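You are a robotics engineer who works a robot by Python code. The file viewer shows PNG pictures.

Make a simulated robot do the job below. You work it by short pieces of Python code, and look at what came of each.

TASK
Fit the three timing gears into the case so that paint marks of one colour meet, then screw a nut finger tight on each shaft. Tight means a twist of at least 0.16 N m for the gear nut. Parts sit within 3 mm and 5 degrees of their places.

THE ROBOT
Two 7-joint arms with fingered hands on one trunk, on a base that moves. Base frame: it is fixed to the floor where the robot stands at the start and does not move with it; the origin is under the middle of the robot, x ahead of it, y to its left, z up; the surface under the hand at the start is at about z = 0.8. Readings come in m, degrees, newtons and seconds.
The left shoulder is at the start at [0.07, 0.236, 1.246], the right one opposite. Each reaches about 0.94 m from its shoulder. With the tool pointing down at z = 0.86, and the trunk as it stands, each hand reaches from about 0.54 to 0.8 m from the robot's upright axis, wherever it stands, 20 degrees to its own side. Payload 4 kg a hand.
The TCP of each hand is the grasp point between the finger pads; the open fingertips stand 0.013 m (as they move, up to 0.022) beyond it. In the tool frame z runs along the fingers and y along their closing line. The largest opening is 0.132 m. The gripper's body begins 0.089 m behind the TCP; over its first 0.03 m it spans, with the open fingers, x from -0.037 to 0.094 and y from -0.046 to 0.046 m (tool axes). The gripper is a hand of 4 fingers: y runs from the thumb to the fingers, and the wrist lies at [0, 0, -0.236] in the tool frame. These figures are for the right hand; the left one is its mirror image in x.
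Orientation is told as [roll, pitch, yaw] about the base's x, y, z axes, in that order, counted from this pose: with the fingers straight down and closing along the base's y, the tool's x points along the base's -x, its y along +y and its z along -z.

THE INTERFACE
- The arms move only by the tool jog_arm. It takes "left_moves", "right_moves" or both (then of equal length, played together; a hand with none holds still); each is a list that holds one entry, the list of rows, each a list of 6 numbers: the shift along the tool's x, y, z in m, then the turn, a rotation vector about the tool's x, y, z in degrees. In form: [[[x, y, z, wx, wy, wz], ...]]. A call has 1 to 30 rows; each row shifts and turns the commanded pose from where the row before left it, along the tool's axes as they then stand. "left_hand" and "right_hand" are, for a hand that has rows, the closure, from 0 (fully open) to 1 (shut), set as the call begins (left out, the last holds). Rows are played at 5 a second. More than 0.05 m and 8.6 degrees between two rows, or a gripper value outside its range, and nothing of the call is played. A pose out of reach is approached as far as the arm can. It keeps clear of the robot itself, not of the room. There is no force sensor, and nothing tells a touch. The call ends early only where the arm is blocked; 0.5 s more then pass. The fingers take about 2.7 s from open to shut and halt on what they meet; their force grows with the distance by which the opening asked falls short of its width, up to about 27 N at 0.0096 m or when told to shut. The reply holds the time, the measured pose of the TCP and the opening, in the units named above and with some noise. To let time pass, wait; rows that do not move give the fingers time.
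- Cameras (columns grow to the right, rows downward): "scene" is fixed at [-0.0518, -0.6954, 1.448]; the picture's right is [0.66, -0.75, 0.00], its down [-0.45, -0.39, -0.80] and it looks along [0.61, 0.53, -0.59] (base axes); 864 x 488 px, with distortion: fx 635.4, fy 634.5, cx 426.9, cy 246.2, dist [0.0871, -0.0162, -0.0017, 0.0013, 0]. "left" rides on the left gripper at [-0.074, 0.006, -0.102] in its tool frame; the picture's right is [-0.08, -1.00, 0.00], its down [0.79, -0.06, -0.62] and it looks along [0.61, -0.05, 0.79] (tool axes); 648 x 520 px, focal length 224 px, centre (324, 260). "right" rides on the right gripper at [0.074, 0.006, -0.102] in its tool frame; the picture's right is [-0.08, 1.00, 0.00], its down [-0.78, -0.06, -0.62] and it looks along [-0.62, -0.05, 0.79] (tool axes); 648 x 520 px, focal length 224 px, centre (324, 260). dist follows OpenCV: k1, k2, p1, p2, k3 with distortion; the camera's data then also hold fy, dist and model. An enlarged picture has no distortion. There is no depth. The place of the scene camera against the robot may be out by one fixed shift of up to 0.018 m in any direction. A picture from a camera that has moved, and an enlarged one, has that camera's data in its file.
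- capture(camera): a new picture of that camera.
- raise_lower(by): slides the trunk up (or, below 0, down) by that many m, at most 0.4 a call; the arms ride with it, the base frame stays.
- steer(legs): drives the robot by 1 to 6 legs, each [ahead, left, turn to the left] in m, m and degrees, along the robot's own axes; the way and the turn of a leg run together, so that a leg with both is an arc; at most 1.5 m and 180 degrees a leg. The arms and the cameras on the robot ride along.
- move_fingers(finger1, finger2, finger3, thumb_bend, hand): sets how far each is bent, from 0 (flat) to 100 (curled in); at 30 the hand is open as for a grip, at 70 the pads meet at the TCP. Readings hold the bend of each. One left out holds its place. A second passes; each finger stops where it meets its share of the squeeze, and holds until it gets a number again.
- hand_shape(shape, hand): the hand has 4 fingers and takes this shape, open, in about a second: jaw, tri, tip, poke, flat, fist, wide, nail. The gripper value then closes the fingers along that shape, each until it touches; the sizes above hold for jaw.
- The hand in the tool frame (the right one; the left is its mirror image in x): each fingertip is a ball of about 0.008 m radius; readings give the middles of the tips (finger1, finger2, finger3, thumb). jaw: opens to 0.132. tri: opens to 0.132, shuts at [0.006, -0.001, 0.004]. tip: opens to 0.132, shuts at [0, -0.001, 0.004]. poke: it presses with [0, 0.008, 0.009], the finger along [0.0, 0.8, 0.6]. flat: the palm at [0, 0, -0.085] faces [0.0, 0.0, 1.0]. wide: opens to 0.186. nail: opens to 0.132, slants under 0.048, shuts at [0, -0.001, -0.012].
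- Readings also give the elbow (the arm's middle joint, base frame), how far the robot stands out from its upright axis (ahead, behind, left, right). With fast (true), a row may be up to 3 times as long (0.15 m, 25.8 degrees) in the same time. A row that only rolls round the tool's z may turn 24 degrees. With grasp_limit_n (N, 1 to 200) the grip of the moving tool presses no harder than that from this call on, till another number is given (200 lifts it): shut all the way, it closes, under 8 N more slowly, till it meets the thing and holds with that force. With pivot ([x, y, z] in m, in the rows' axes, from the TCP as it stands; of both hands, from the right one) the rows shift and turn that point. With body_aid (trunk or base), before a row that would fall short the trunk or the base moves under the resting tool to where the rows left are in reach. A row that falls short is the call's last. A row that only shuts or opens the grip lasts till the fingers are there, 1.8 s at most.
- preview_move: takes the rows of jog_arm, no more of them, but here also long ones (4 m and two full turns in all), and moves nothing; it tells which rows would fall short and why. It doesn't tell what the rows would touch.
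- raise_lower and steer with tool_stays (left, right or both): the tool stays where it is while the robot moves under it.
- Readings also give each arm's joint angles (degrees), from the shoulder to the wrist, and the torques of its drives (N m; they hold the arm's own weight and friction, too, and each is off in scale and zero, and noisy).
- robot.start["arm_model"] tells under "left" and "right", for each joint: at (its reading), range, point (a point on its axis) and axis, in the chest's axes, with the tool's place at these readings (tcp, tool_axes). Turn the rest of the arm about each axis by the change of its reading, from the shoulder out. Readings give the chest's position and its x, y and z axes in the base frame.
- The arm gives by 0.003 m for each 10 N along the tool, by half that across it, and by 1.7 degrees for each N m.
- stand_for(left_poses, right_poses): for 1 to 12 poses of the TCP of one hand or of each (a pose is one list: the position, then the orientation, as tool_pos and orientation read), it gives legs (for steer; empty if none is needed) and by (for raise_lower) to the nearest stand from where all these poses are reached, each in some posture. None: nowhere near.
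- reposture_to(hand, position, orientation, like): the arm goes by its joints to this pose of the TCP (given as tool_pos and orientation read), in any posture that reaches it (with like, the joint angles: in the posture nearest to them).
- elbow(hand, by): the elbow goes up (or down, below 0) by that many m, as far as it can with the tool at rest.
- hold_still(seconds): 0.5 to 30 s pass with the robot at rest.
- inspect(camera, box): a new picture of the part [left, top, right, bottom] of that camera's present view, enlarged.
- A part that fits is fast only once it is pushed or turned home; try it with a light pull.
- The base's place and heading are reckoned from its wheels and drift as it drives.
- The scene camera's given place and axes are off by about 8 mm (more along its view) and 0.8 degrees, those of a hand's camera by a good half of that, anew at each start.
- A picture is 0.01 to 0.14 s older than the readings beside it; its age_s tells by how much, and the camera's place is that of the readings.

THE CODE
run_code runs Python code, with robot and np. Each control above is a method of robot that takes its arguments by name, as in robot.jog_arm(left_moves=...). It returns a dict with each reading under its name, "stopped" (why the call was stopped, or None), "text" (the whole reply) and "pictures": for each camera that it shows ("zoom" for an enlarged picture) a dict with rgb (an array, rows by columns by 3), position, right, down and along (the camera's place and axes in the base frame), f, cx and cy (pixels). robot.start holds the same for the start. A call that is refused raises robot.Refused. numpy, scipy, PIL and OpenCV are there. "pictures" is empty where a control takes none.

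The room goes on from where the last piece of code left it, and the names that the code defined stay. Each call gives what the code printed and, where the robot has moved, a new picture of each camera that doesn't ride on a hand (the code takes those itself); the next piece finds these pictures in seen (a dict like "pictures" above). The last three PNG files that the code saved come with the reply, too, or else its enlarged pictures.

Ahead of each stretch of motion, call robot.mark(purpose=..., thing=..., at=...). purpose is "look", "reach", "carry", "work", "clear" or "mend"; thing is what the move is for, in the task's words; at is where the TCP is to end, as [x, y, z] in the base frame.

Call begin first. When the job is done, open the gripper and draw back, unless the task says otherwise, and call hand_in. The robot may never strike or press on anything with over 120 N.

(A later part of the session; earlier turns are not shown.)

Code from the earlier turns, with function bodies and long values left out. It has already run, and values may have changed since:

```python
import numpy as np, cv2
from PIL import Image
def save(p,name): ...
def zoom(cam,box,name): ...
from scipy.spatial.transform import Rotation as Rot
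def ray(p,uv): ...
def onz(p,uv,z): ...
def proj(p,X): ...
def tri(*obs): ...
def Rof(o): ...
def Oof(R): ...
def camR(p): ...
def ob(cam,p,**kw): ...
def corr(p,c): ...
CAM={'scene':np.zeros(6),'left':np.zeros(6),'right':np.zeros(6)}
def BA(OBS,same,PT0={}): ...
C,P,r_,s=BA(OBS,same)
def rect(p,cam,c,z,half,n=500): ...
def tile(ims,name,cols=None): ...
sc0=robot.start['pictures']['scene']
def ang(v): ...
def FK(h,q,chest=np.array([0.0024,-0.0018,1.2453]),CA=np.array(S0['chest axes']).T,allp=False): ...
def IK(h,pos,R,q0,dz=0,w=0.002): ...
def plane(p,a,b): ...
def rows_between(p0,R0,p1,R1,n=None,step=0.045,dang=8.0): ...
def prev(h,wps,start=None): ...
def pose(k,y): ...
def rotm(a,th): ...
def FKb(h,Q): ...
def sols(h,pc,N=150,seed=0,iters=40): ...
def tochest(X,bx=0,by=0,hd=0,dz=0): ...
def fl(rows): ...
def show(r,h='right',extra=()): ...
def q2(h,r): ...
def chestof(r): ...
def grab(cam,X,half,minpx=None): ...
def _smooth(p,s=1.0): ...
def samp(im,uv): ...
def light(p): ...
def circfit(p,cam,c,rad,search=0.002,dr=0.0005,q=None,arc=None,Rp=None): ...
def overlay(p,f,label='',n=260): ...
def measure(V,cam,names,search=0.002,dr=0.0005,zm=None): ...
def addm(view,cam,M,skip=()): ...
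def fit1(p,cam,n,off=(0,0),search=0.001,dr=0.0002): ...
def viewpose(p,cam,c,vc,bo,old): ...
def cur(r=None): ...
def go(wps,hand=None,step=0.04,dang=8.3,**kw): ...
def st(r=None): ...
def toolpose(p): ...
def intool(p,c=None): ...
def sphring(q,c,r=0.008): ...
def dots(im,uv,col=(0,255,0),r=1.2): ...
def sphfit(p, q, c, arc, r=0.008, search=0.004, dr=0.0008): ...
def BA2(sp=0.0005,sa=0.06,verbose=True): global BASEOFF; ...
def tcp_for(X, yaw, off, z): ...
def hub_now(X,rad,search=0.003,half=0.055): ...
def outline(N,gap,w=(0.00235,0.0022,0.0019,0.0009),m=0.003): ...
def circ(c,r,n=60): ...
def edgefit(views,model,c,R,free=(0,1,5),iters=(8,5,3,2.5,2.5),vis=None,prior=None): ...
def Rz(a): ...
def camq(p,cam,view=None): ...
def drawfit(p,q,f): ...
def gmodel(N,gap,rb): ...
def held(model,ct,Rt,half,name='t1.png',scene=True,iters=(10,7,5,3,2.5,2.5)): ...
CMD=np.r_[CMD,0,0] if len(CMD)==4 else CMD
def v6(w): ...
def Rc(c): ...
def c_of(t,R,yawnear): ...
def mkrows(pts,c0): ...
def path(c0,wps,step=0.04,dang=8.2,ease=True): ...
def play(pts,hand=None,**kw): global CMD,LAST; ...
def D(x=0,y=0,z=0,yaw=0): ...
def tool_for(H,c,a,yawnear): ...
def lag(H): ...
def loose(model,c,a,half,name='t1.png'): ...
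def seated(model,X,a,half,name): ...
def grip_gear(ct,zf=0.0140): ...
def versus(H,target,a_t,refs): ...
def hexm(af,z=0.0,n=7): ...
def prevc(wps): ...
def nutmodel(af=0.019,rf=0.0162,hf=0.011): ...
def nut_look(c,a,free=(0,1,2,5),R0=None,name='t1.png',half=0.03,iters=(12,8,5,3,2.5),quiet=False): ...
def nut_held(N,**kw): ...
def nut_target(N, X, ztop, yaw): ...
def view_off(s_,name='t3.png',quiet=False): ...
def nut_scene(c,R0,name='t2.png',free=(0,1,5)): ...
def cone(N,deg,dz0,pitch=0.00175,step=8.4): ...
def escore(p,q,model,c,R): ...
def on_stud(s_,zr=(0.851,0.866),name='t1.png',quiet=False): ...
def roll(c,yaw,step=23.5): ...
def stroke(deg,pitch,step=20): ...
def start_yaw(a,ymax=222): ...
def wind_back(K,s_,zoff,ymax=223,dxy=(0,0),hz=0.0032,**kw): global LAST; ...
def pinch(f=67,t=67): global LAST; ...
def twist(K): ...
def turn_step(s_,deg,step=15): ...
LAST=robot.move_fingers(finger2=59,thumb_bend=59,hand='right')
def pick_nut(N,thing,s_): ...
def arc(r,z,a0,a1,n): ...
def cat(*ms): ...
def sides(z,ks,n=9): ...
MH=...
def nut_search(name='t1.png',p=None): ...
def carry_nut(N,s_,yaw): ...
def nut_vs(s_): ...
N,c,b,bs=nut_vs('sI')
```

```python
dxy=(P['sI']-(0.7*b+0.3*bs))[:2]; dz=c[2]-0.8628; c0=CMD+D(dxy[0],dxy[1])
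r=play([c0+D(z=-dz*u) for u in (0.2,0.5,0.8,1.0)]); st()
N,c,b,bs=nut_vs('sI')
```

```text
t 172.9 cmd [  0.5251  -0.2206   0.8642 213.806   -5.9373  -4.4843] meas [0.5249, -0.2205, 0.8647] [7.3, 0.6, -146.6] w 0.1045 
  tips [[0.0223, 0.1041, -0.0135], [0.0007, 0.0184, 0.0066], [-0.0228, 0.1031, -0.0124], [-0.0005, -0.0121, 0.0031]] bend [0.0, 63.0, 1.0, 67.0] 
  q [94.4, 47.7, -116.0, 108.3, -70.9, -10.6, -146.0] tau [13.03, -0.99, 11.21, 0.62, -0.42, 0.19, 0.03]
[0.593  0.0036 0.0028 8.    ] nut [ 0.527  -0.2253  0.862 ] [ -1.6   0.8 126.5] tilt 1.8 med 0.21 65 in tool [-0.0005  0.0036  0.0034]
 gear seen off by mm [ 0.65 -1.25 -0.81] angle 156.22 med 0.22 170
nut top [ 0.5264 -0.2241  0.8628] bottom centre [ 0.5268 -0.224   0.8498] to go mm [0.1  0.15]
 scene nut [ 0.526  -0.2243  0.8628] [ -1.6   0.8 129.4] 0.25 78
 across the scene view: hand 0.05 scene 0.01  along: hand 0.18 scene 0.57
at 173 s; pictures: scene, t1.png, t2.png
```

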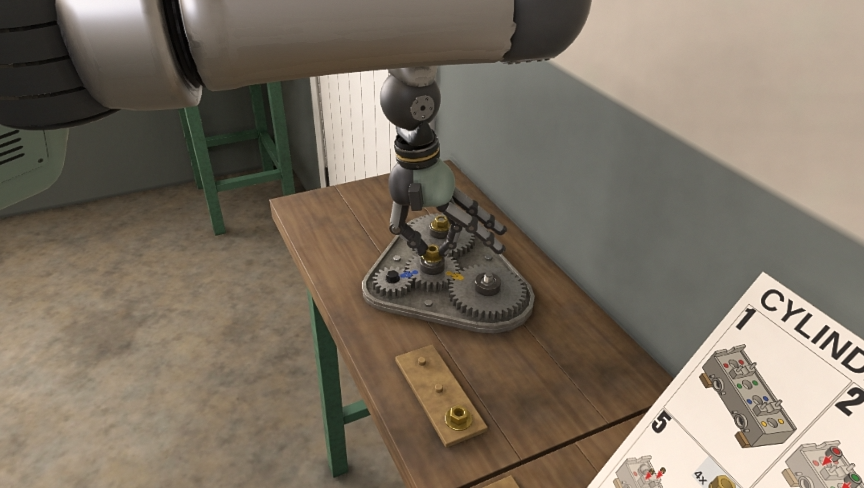

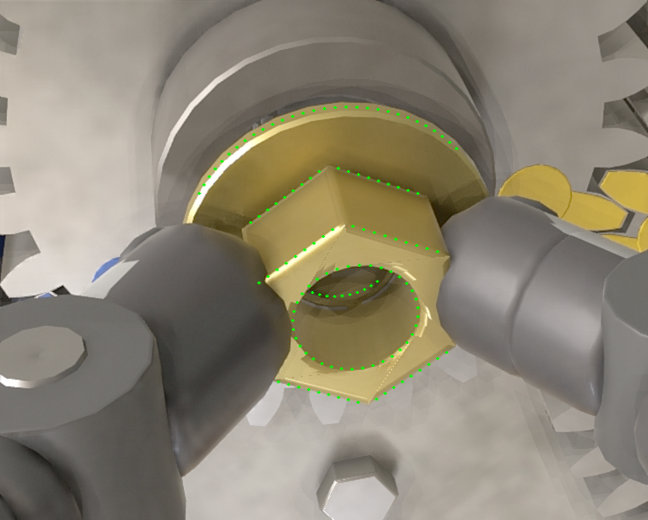

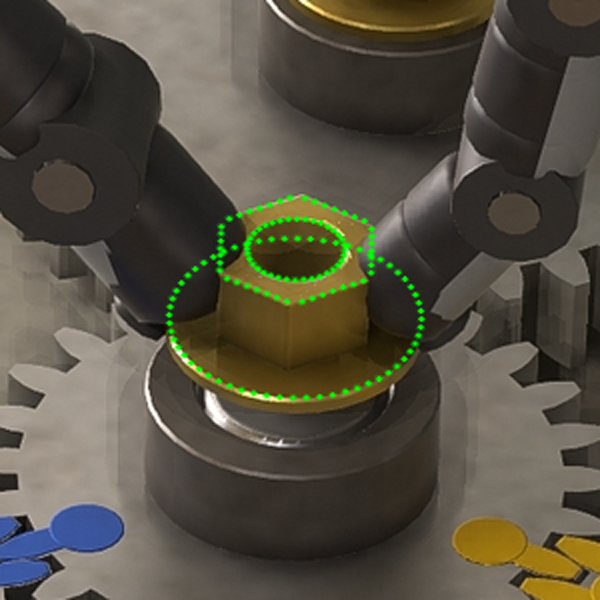

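```python
pts=cone(N,-250,0.0016); txt=robot.preview_move(right_moves=fl(mkrows(pts,CMD)))['text'].split('\n')[0]; print(txt); assert 'every row' in txt
robot.mark(purpose='work',thing='second nut',at=list(map(float,pts[-1][:3])))
r=play(pts); st()
K=on_stud('sI'); save(grab('scene',P['sI'],0.02),'t2.png')
```

```text
every row is in reach
t 179.3 cmd [  0.5241  -0.2271   0.8614 -36.194    6.2446  -4.0455] meas [0.5229, -0.2255, 0.865] [7.8, 0.5, -36.5] w 0.1065 
  tips [[0.0223, 0.1041, -0.0135], [0.0007, 0.0184, 0.0066], [-0.0228, 0.1031, -0.0124], [0.0009, -0.014, 0.0048]] bend [0.0, 63.0, 1.0, 70.0] 
  q [81.1, 60.3, -98.7, 108.0, -67.6, -8.8, 89.9] tau [8.26, 2.2, 6.79, 0.22, -0.76, 0.17, 0.13]
 gear seen off by mm [ 1.54 -0.1   0.03] angle 157.17 med 0.23 180
nut top 0.8601 (by size 0.8601) flats 3.6 xy [-0. -0.] med 0.21 | tool-stud mm [-3.3 -2.6] tool z 0.8658 (cmd 0.8614) yaw -36.3
at 179 s; pictures: scene, t1.png, t2.png
```

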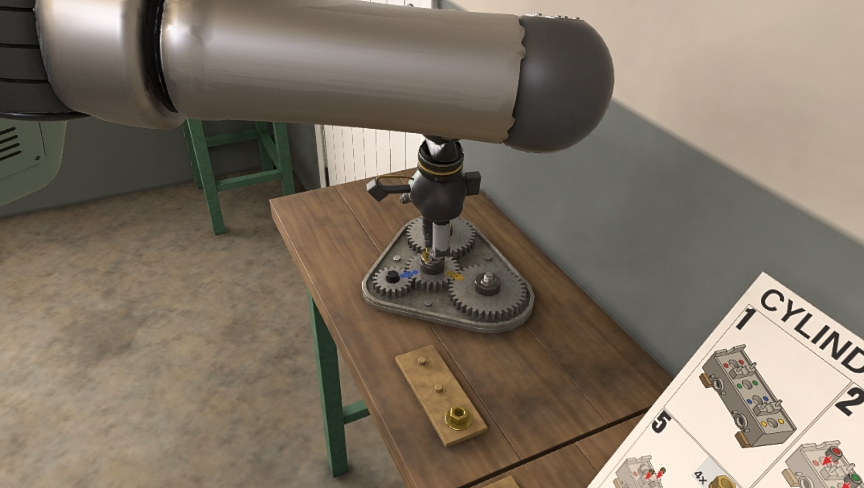

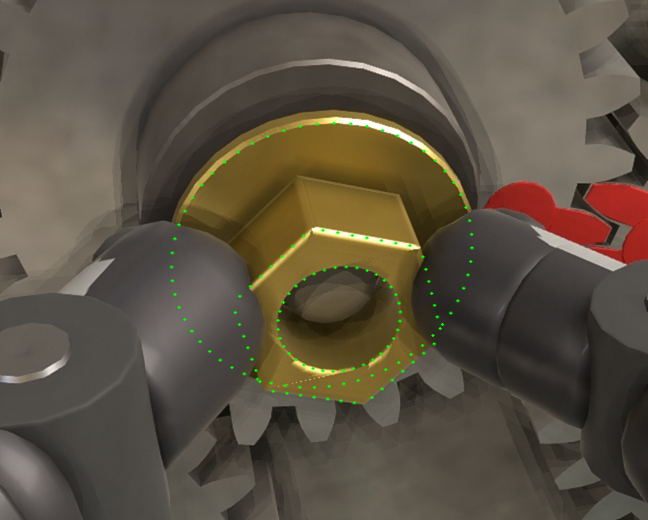

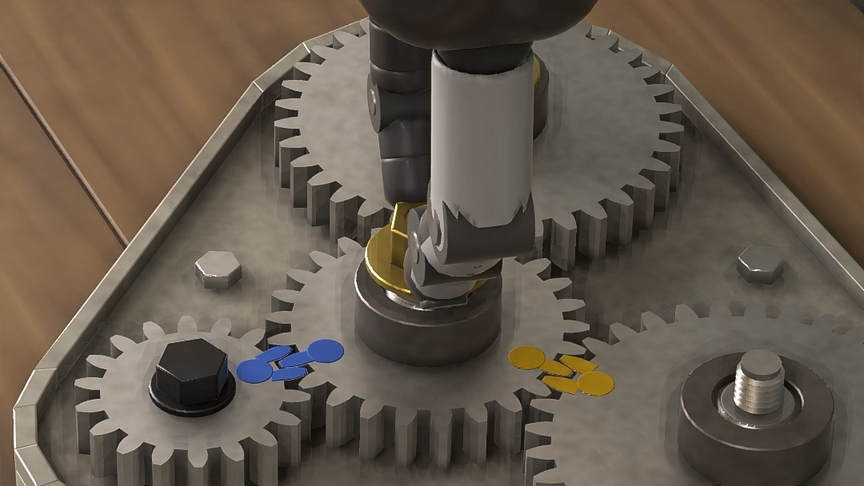

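```python
def straighten(K,s_,ymax,dxy=(0.0003,0),zoff=0.0016):
    global LAST
    LAST=robot.move_fingers(finger2=59,thumb_bend=59,hand='right')
    g=np.r_[P[s_][:2]+dxy,K['z']+0.0032-zoff,CMD[3]+6,0,0]; m=(CMD+g)/2; m[2]=max(g[2],CMD[2])+0.0005
    play([m,g]+roll(g,start_yaw(K['a'],ymax))); st()
robot.mark(purpose='work',thing='second nut',at=[float(P['sI'][0]),float(P['sI'][1]),0.862])
straighten(K,'sI',226)
```

```text
t 183.7 cmd [  0.5272  -0.2238   0.8617 213.2249   0.       0.    ] meas [0.5267, -0.224, 0.8596] [-0.2, 0.2, -146.5] w 0.1201 
  tips [[0.0223, 0.1041, -0.0135], [0.0002, 0.0269, 0.0056], [-0.0228, 0.1031, -0.0124], [-0.0006, -0.0298, 0.0041]] bend [0.0, 59.0, 0.0, 59.0] 
  q [100.4, 48.7, -124.8, 105.2, -61.9, -0.2, -151.3] tau [13.2, -2.18, 11.64, -0.02, 0.02, -0.1, 0.02]
at 184 s; pictures: scene
```

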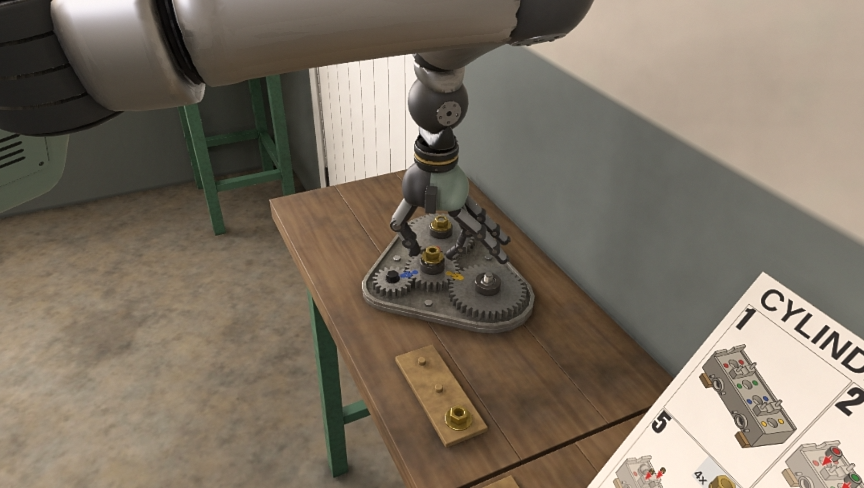

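```python
K=on_stud('sI')
```

```text
gear seen off by mm [ 1.13 -0.13 -1.13] angle 157.08 med 0.28 200
nut top 0.8599 (by size 0.8601) flats 3.5 xy [ 0.2 -0.1] med 0.20 | tool-stud mm [ 0.4 -0.5] tool z 0.8613 (cmd 0.8617) yaw 213.7
at 184 s; pictures: t1.png
```

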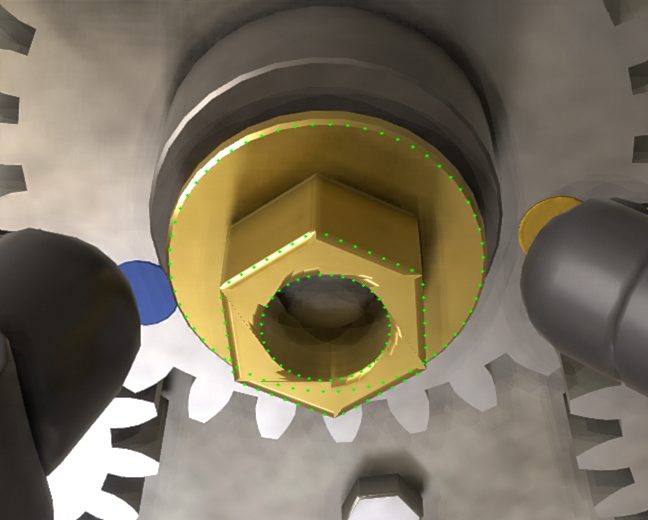

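```python
def run_down(K,s_,thing,zoff,ymax,ymin,n=4,first=True):
    ims=[]
    for i in range(n):
        robot.mark(purpose='work',thing=thing,at=[float(CMD[0]),float(CMD[1]),float(K['z']+0.002)])
        if i or not first: wind_back(K,s_,zoff,ymax=ymax)
        pinch(); z0=K['z']
        deg=min(CMD[3]-ymin,312,(z0-0.8542)/0.00175*360+5)
        r=play(stroke(deg,0.00175)); K=on_stud(s_,name=None,quiet=True); ims.append(K['im'])
        print(f"  stroke {deg:.0f} twist {twist(K):.1f} sank {1e3*(z0-K['z']):.2f} tau7 {r['right_joint torques'][6]} q7 {r['right_joint angles'][6]} stopped {r['stopped']}")
        if r['stopped'] or z0-K['z']<deg/360*0.00175-0.0006 or K['z']<0.8547: break
    tile(ims,'t1.png',2); return K
play([CMD+D(-0.0002,0.0003,0.0014)])
K=run_down(K,'sI','second nut',0.0003,226,-105)
save(grab('scene',P['sI'],0.02),'t2.png')
```

```text
pinch [0.0, 0.0181, 0.0067] [0.0001, -0.0157, 0.0052] [0.0, 63.0, 0.0, 67.0] [12.85, -2.86, 10.32, -0.47, -0.05, -0.35, 0.02]
nut top 0.8583 (by size 0.8577) flats 55.1 xy [ 0.3 -0.5] med 0.24 | tool-stud mm [-0.2 -0.6] tool z 0.8620 (cmd 0.8616) yaw -98.9
  stroke 312 twist 3.9 sank 1.58 tau7 0.09 q7 157.0 stopped None
 pinch [0.0005, 0.0171, 0.007] [0.0005, -0.0156, 0.0048] [0.0, 64.0, 0.0, 68.0] [13.01, -3.02, 10.31, -0.48, -0.04, -0.4, 0.0]
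nut top 0.8571 (by size 0.8568) flats 52.1 xy [ 0.2 -0.3] med 0.27 | tool-stud mm [-0.2 -0.4] tool z 0.8602 (cmd 0.8597) yaw -105.1
  stroke 310 twist 7.2 sank 1.16 tau7 -0.05 q7 162.1 stopped None
 pinch [0.0003, 0.0174, 0.0073] [0.0004, -0.0157, 0.0052] [0.0, 64.0, 0.0, 68.0] [12.82, -2.0, 9.79, -0.41, -0.14, -0.38, 0.08]
nut top 0.8557 (by size 0.8554) flats 45.9 xy [ 0.2 -0.3] med 0.25 | tool-stud mm [-0.1 -1. ] tool z 0.8589 (cmd 0.8585) yaw -105.1
  stroke 307 twist 1.1 sank 1.38 tau7 0.01 q7 161.5 stopped None
 pinch [0.001, 0.017, 0.0076] [0.0007, -0.0147, 0.0048] [0.0, 63.0, 0.0, 68.0] [12.97, -1.69, 10.15, -0.51, -0.36, -0.36, 0.03]
nut top 0.8541 (by size 0.8541) flats 50.4 xy [ 0.2 -0.1] med 0.29 | tool-stud mm [-0.2  0.3] tool z 0.8580 (cmd 0.8572) yaw -105.2
  stroke 301 twist 5.6 sank 1.60 tau7 0.1 q7 162.3 stopped None
at 218 s; pictures: scene, t1.png, t2.png
```

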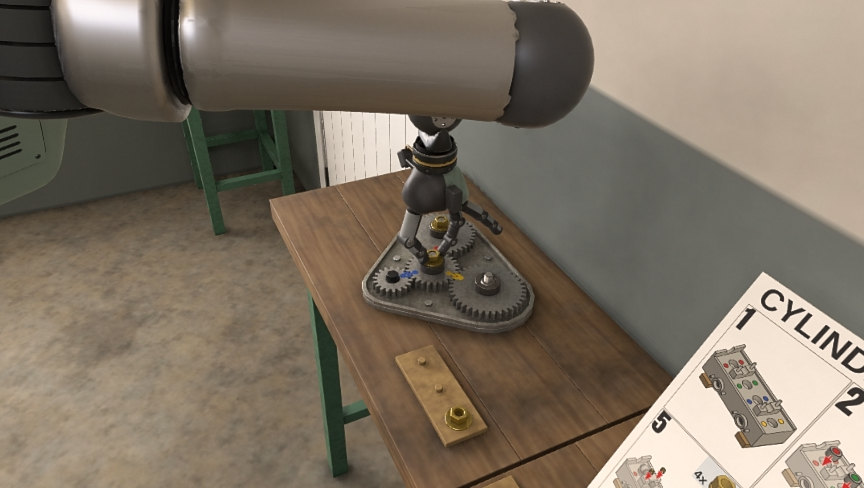

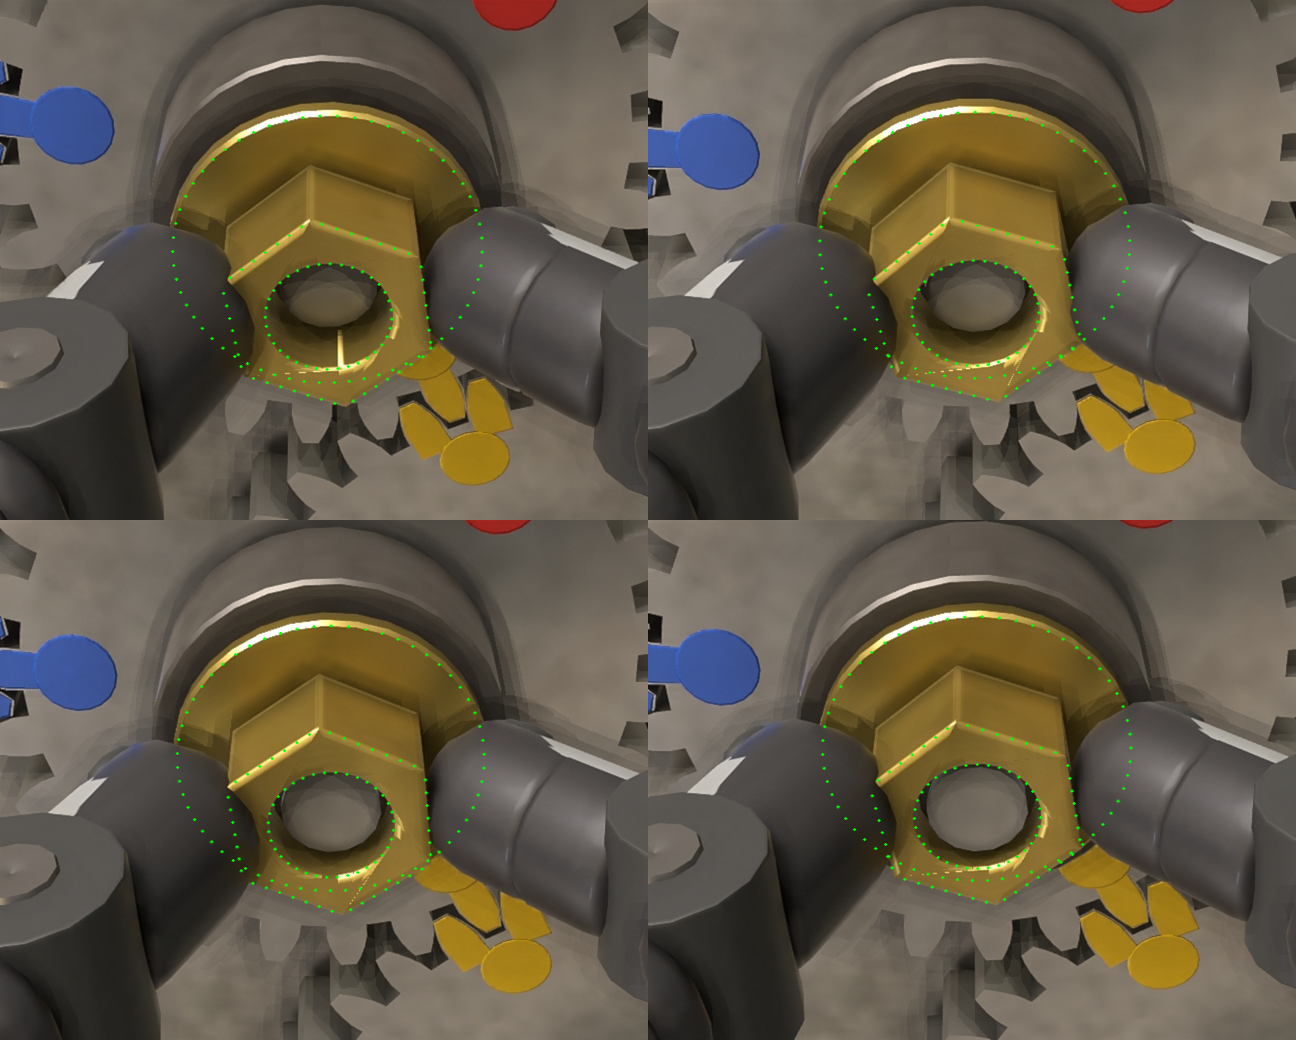

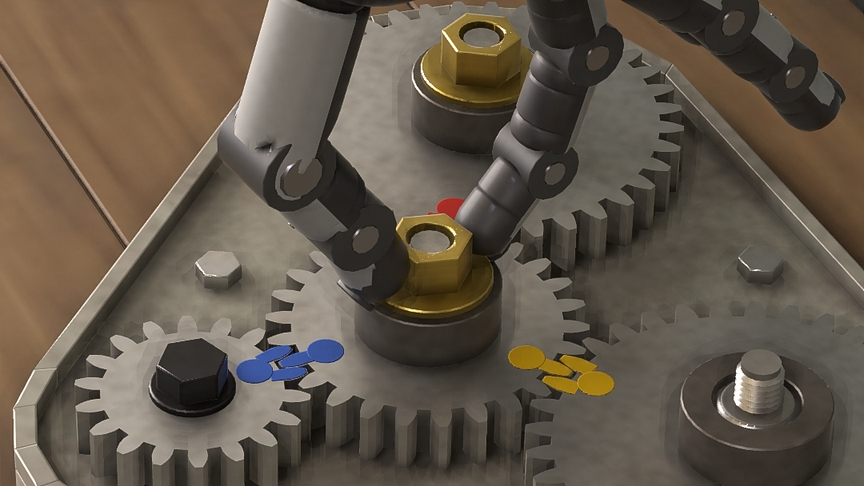

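```python
def tighten(K,s_,thing,zoff,ymax):
    global LAST
    robot.mark(purpose='work',thing=thing,at=[float(CMD[0]),float(CMD[1]),0.856])
    wind_back(K,s_,zoff,ymax=ymax,hz=0.0022)
    play([CMD]*9,hand=1.0); LAST=robot.move_fingers(finger1=0,finger3=0,hand='right'); st()
    K=on_stud(s_,name=None,quiet=True); ims=[K['im']]
    tp=LAST['right_fingertips']; assert 0.028<tp[1][1]-tp[3][1]<0.035
    for deg in (60,24,20,16,16,16,16):
        K=turn_step(s_,deg,step=12); ims.append(K['im'])
        if twist(K)>12 or (LAST['right_joint torques'][6]>0.42 and twist(K)>7.5): break
    tile([ims[0],ims[-2],ims[-1]],'t1.png'); return K
K=tighten(K,'sI','second nut',0.0003,150)
save(grab('scene',P['sI']-[0,0,0.01],0.07),'t2.png')
```

```text
t 225.3 cmd [  0.527   -0.2235   0.856  140.018    0.       0.    ] meas [0.5252, -0.2237, 0.8559] [0.2, -0.3, 140.0] w 0.109 
  tips [[0.0233, 0.1029, -0.0129], [0.0, 0.0153, 0.005], [-0.023, 0.1039, -0.0128], [-0.0004, -0.0167, 0.0026]] bend [0.0, 65.0, 0.0, 65.0] 
  q [97.3, 48.5, -123.2, 103.7, -61.9, -1.4, -78.6] tau [13.76, -2.19, 11.78, -0.02, 0.4, -0.1, 0.04]
nut top 0.8537 (by size 0.8541) flats 50.3 xy [ 0.1 -0.3] med 0.24 | tool-stud mm [-1.  -0.6] tool z 0.8565 (cmd 0.8560) yaw 140.1
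nut top 0.8538 (by size 0.8542) flats 10.9 xy [ 0.  -0.3] med 0.26 | tool-stud mm [-0.8  2.3] tool z 0.8566 (cmd 0.8558) yaw 80.3
   cmd yaw 80.0 meas +0.1 twist 20.6 tau7 0.3 tips [-0.0001, 0.0153, 0.0062] [-0.0009, -0.0188, 0.0029]
at 227 s; pictures: scene, t1.png, t2.png
```

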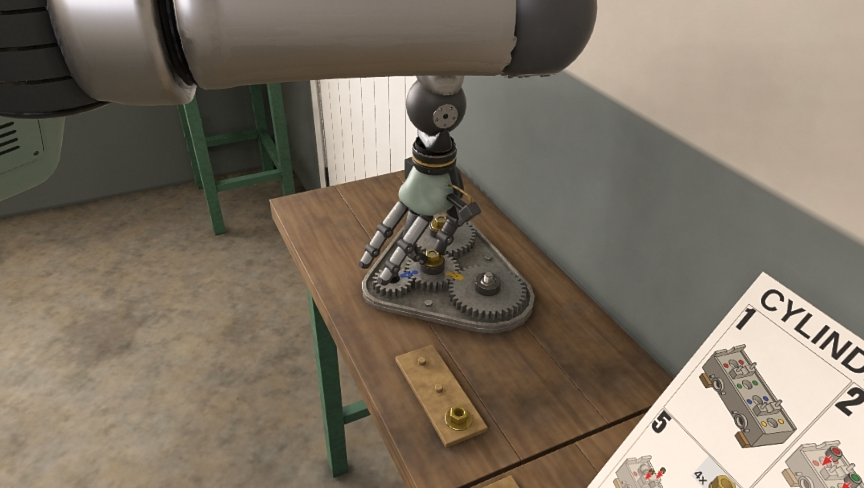

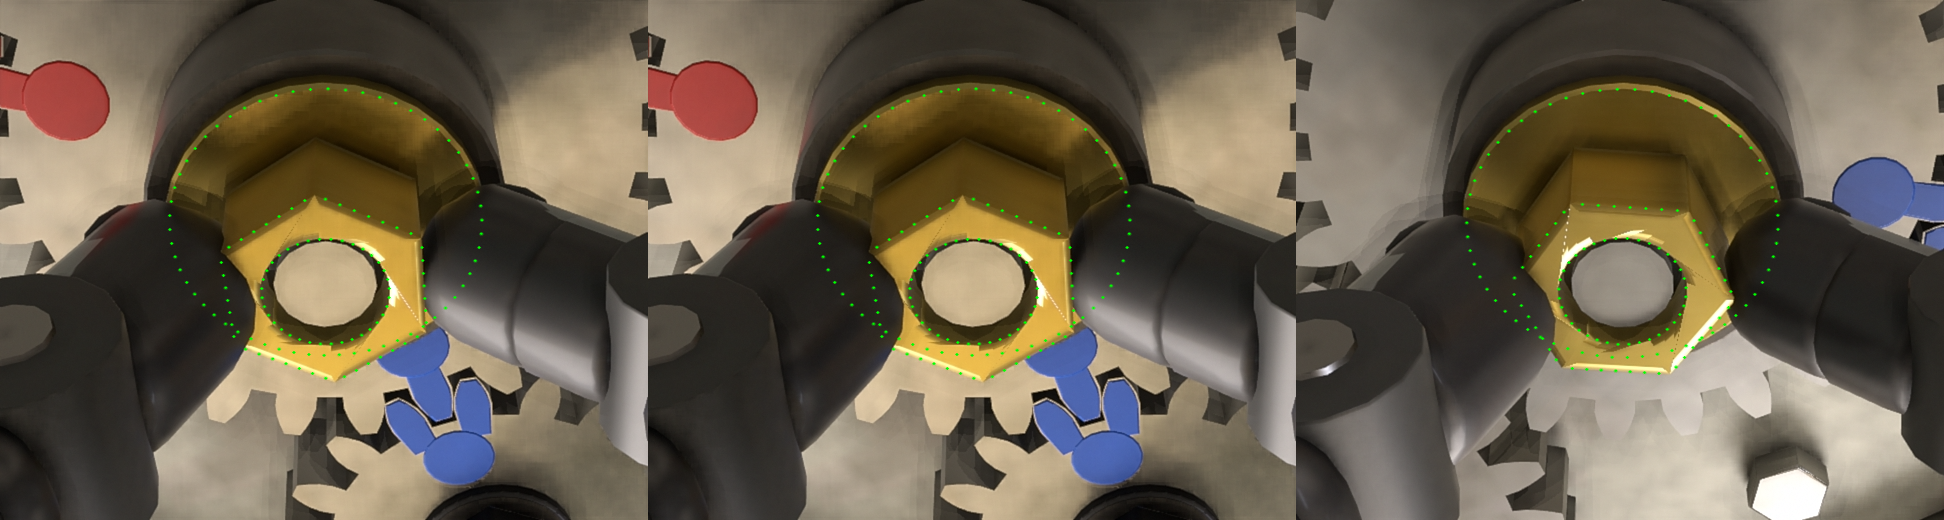

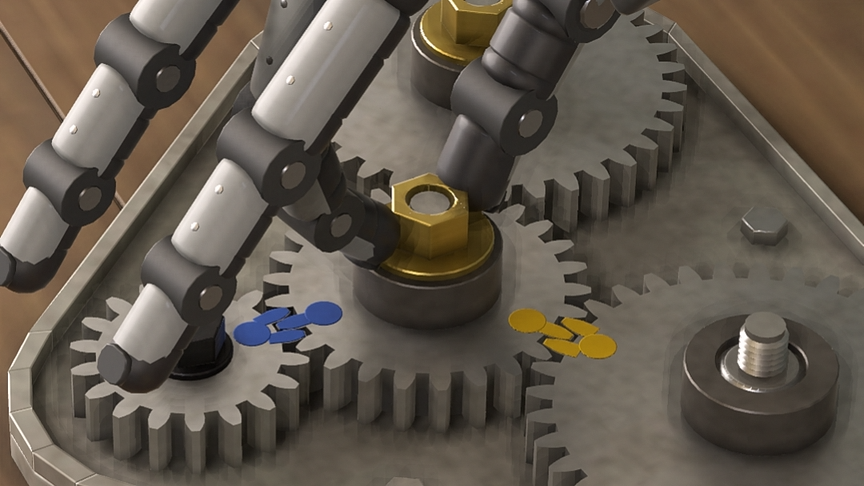

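```python
r=play([CMD]*7,hand=1.0); st(); K=on_stud('sI',quiet=True); print('twist',twist(K))
```

```text
t 228.8 cmd [ 0.527  -0.2235  0.8558 80.018   0.      0.    ] meas [0.5261, -0.2216, 0.8551] [0.6, -0.2, 80.0] w 0.0163 
  tips [[0.0231, 0.0819, 0.0021], [-0.0001, 0.0153, 0.0062], [-0.0229, 0.0781, 0.0041], [0.0001, -0.0176, 0.0028]] bend [24.0, 65.0, 26.0, 65.0] 
  q [91.1, 50.3, -113.9, 102.6, -67.2, -3.7, -21.0] tau [12.56, 2.25, 8.2, -0.73, -1.29, -0.82, 0.23]
nut top 0.8536 (by size 0.8540) flats 11.1 xy [-0.  -0.3] med 0.26 | tool-stud mm [-0.7  2.3] tool z 0.8565 (cmd 0.8558) yaw 80.3
twist 20.788114220393396
at 229 s; pictures: scene, t1.png
```

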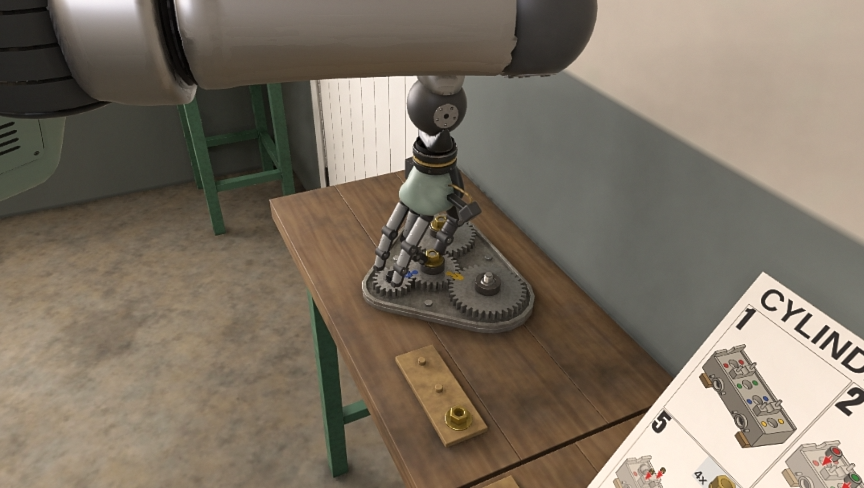

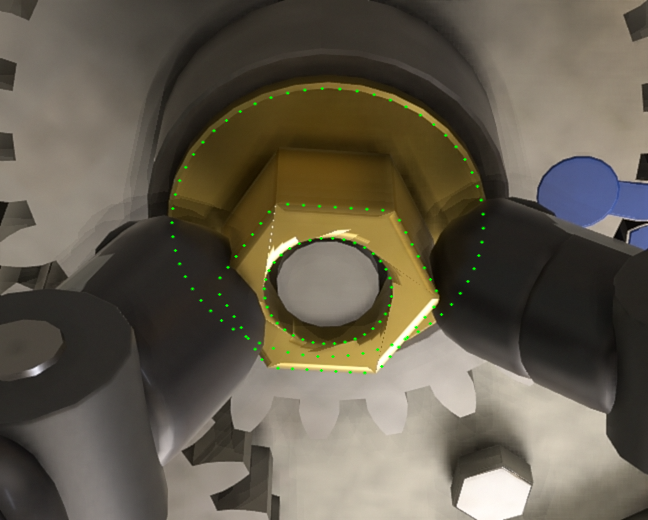

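```python
robot.mark(purpose='work',thing='second nut',at=[0.5275,-0.2235,0.855])
LAST=robot.move_fingers(finger1=0,finger3=0,finger2=60,thumb_bend=60,hand='right')
g=CMD.copy(); g[3]=start_yaw(K['a'],130); g[2]=0.8551; g[0]+=0.0006
play([(CMD+g)/2+D(yaw=-3),g-D(yaw=5),g]); K0=on_stud('sI',name=None,quiet=True)
play([CMD]*11,hand=1.0); st(); LAST=robot.move_fingers(finger1=0,finger3=0,hand='right')
K=on_stud('sI',name=None,quiet=True); ims=[K0['im'],K['im']]
K=turn_step('sI',14,step=7); ims.append(K['im']); tile(ims,'t1.png'); st()
```

```text
nut top 0.8538 (by size 0.8544) flats 11.8 xy [ 0.1 -0.4] med 0.23 | tool-stud mm [-0.3 -0.6] tool z 0.8542 (cmd 0.8551) yaw 101.1
t 233.7 cmd [  0.5276  -0.2235   0.8551 100.7033   0.       0.    ] meas [0.5259, -0.2248, 0.8533] [0.4, -0.1, 100.6] w 0.0199 
  tips [[0.0225, 0.0879, -0.0029], [-0.0001, 0.019, 0.0057], [-0.0236, 0.0882, -0.0016], [-0.0001, -0.0185, 0.0033]] bend [17.0, 63.0, 17.0, 64.0] 
  q [92.4, 49.8, -116.7, 102.5, -65.4, -3.5, -41.3] tau [13.41, -1.28, 11.55, -0.1, 0.23, -0.25, -0.01]
nut top 0.8536 (by size 0.8536) flats 11.4 xy [-0. -0.] med 0.19 | tool-stud mm [-0.7 -0.7] tool z 0.8551 (cmd 0.8551) yaw 101.0
nut top 0.8535 (by size 0.8536) flats 10.0 xy [ 0. -0.] med 0.20 | tool-stud mm [-0.8  0.9] tool z 0.8554 (cmd 0.8550) yaw 87.1
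   cmd yaw 86.7 meas +0.1 twist 12.9 tau7 0.28 tips [-0.0001, 0.019, 0.0057] [0.0003, -0.0173, 0.0016]
t 235.4 cmd [ 0.5276 -0.2235  0.855  86.7033  0.      0.    ] meas [0.5273, -0.2226, 0.854] [0.3, 0.0, 86.8] w 0.1089 
  tips [[0.0224, 0.1036, -0.0126], [-0.0001, 0.019, 0.0057], [-0.0234, 0.1041, -0.0131], [0.0003, -0.0173, 0.0016]] bend [0.0, 63.0, 0.0, 64.0] 
  q [90.9, 50.2, -114.5, 102.5, -66.5, -4.3, -27.8] tau [13.36, 0.43, 11.76, -0.36, 0.06, -0.61, 0.28]
at 235 s; pictures: scene, t1.png
```

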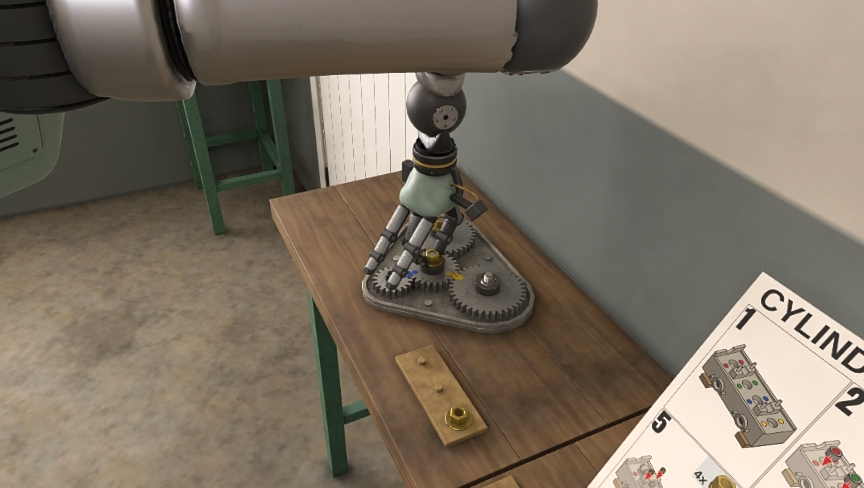

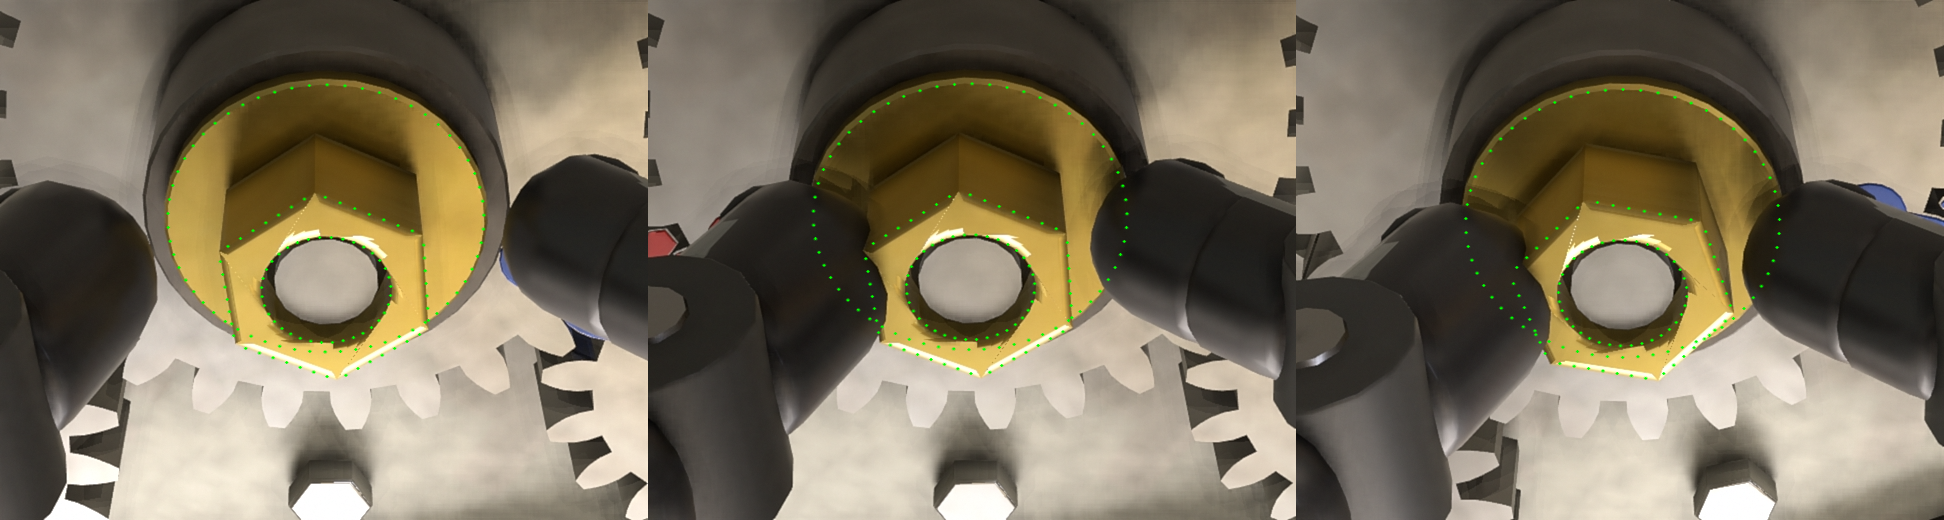

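```python
robot.mark(purpose='mend',thing='second nut',at=[0.5277,-0.223,0.8576])
LAST=robot.move_fingers(finger2=61,thumb_bend=61,hand='right')
g=CMD.copy(); g[3]=start_yaw(K['a'],130); g[2]=0.8576; g[0]+=0.0002; g[1]+=0.0005
play([(CMD+g)/2,g]); K0=on_stud('sI',name=None,quiet=True)
play([CMD]*10,hand=1.0); st(); K=on_stud('sI',name=None,quiet=True); tile([K0['im'],K['im']],'t1.png'); save(grab('scene',P['sI'],0.02),'t2.png')
```

```text
nut top 0.8538 (by size 0.8543) flats 11.2 xy [ 0.  -0.4] med 0.27 | tool-stud mm [0.6 0.5] tool z 0.8577 (cmd 0.8576) yaw 99.8
t 239.9 cmd [ 0.5278 -0.223   0.8576 99.6265  0.      0.    ] meas [0.5271, -0.2226, 0.8552] [0.7, -0.3, 99.8] w 0.017 
  tips [[0.0229, 0.0798, 0.0033], [0.0006, 0.0159, 0.0049], [-0.0237, 0.0821, 0.0022], [0.0002, -0.0155, 0.0028]] bend [25.0, 65.0, 22.0, 65.0] 
  q [91.8, 49.9, -115.4, 102.3, -66.3, -3.3, -40.4] tau [14.7, -1.02, 13.26, -0.23, 0.43, -0.53, 0.13]
nut top 0.8537 (by size 0.8537) flats 11.0 xy [-0.1 -0.1] med 0.18 | tool-stud mm [-0.5  0.5] tool z 0.8570 (cmd 0.8576) yaw 99.8
at 240 s; pictures: scene, t1.png, t2.png
```

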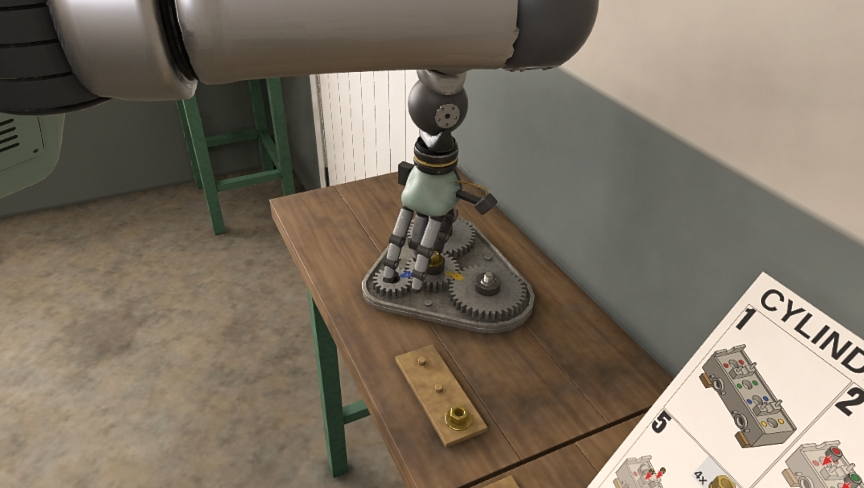

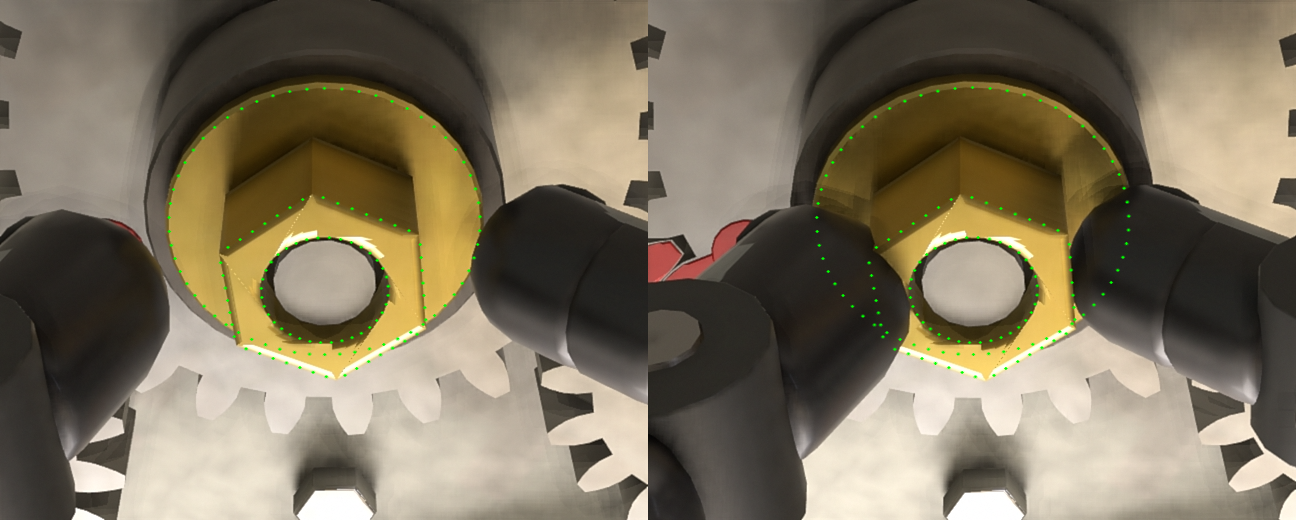

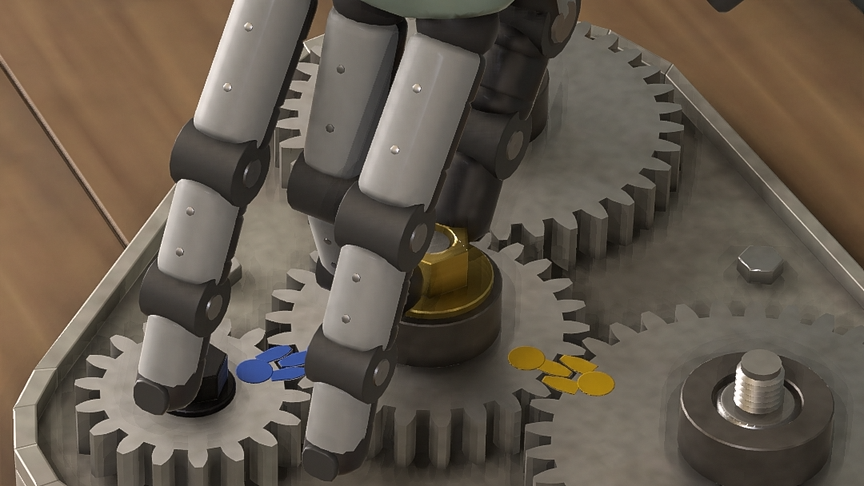

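```python
robot.mark(purpose='work',thing='second nut',at=[0.5278,-0.223,0.8575])
ims=[]
for deg in (18,14,12):
    K=turn_step('sI',deg,step=7); ims.append(K['im']); print(LAST['right_fingertips'][0],LAST['right_fingertips'][2])
    if twist(K)>13 or LAST['right_joint torques'][6]>0.45: break
tile(ims,'t1.png')
```

```text
nut top 0.8539 (by size 0.8543) flats 5.3 xy [ 0.  -0.3] med 0.18 | tool-stud mm [-0.1  1.4] tool z 0.8572 (cmd 0.8575) yaw 82.3
   cmd yaw 81.6 meas +0.4 twist 13.0 tau7 0.39 tips [-0.0004, 0.0167, 0.0063] [0.0002, -0.0155, 0.0028]
[0.0233, 0.0767, 0.0039] [-0.0229, 0.0782, 0.0031]
at 241 s; pictures: scene, t1.png
```

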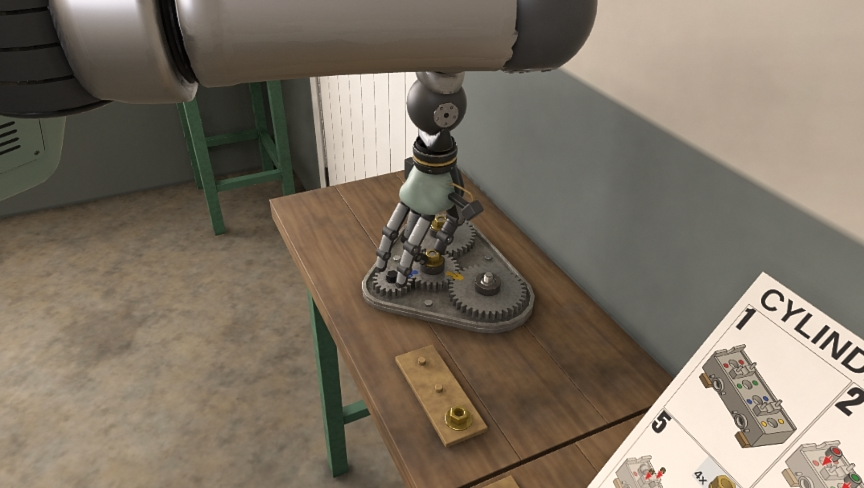

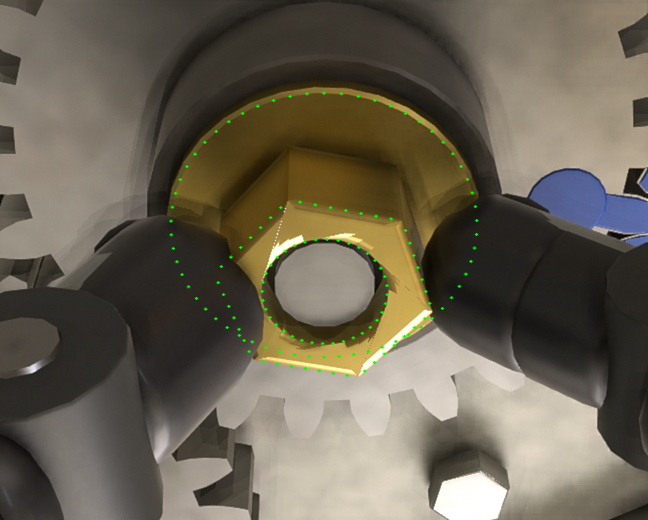

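```python
K=turn_step('sI',8,step=4); i0=K['im']
robot.mark(purpose='clear',thing='second nut',at=[0.5278,-0.223,0.885])
LAST=robot.move_fingers(finger1=0,finger3=0,finger2=59,thumb_bend=59,hand='right')
K=on_stud('sI',name=None); tile([i0,K['im']],'t1.png')
```

```text
nut top 0.8538 (by size 0.8541) flats 6.5 xy [-0.  -0.2] med 0.21 | tool-stud mm [0.6 3.7] tool z 0.8571 (cmd 0.8575) yaw 74.1
   cmd yaw 73.6 meas +0.3 twist 22.4 tau7 0.1 tips [-0.0003, 0.015, 0.006] [0.0, -0.0165, 0.0013]
 gear seen off by mm [ 0.5   0.14 -1.14] angle 156.8 med 0.25 193
nut top 0.8538 (by size 0.8543) flats 6.3 xy [-0.1 -0.3] med 0.18 | tool-stud mm [-0.5 -0. ] tool z 0.8578 (cmd 0.8575) yaw 73.9
at 243 s; pictures: scene, t1.png
```

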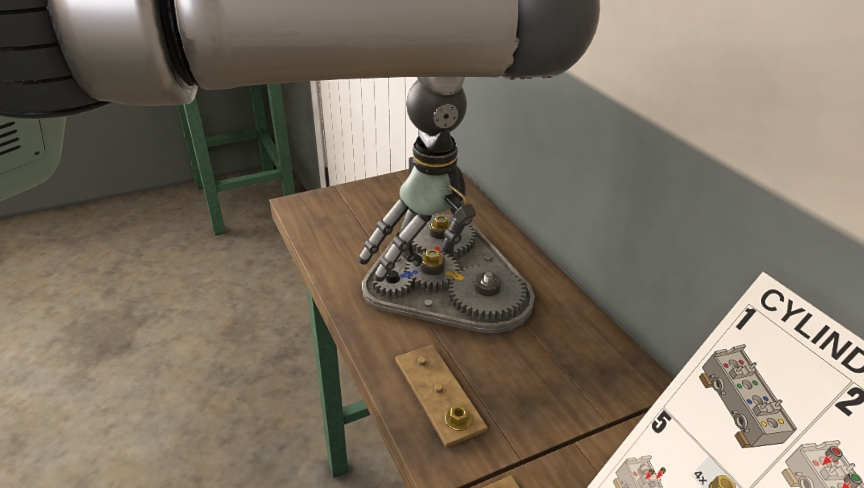

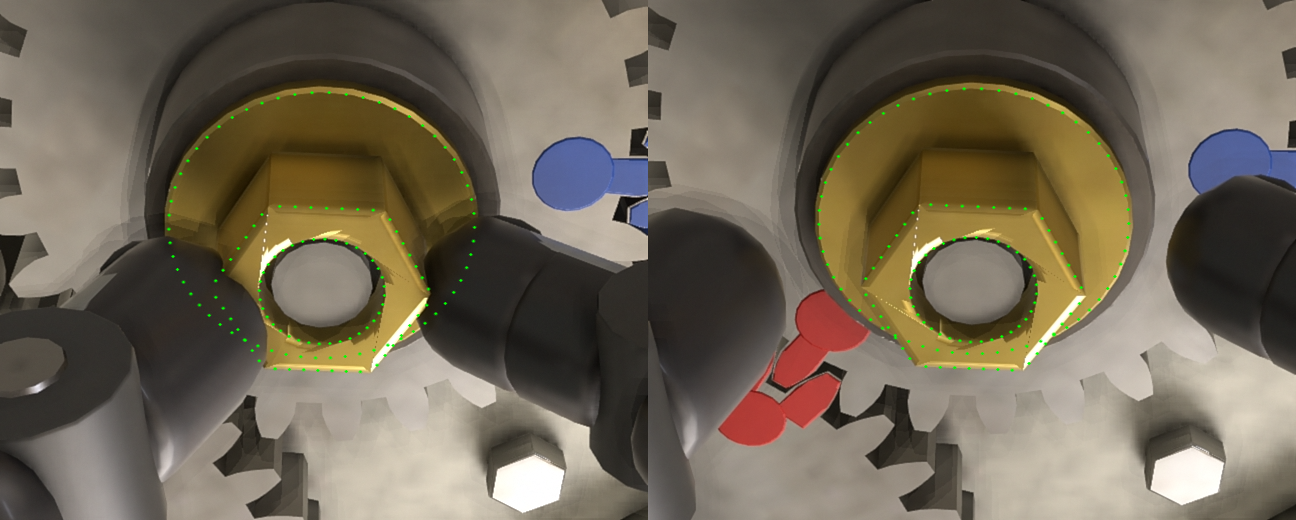

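```python
g=v6(tcp_for(P['n3'],96,(0,0),0.8245))
robot.mark(purpose='reach',thing='third nut',at=list(map(float,g[:3])))
pts=[CMD+D(z=0.005),CMD+D(z=0.018)]
pts+=path(pts[-1],[CMD+D(z=0.065),g+D(0.02,0.02,0.09),g+D(z=0.06),g+D(z=0.024)])
txt=robot.preview_move(right_moves=fl(mkrows(pts+[g],CMD)))['text'].split('\n')[0]; print(txt); assert 'every row' in txt
r=play(pts); st()
```

```text
every row is in reach
t 245.5 cmd [ 0.3431 -0.4217  0.8485 96.      0.      0.    ] meas [0.3446, -0.4238, 0.8463] [0.1, -0.3, 95.9] w 0.1192 
  tips [[0.0237, 0.1029, -0.0118], [-0.0004, 0.0258, 0.0065], [-0.0237, 0.1029, -0.0128], [-0.0003, -0.0275, 0.0042]] bend [1.0, 59.0, 1.0, 59.0] 
  q [90.7, 98.3, -117.2, 124.2, -67.5, -14.4, -65.1] tau [2.88, -0.07, 10.3, 1.42, -0.1, -0.05, 0.04]
at 245 s; pictures: scene
```

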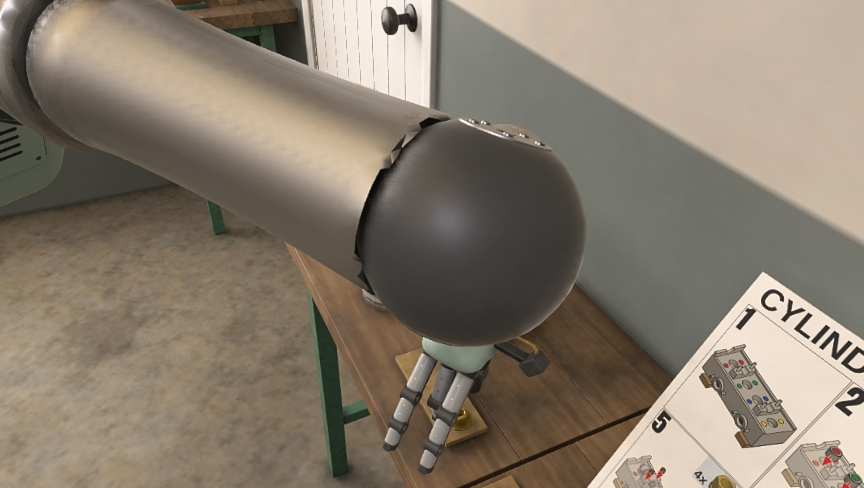

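```python
N=nut_look(P['n3'],6.3)
```

```text
nut [ 0.3436 -0.4232  0.8223] [0.  0.  6.1] med 0.18 88 in tool [-0.0009  0.0003  0.0252] lag [ 0.0009 -0.0026 -0.001   0.1239  0.2479  0.1964]
at 245 s; pictures: t1.png
```

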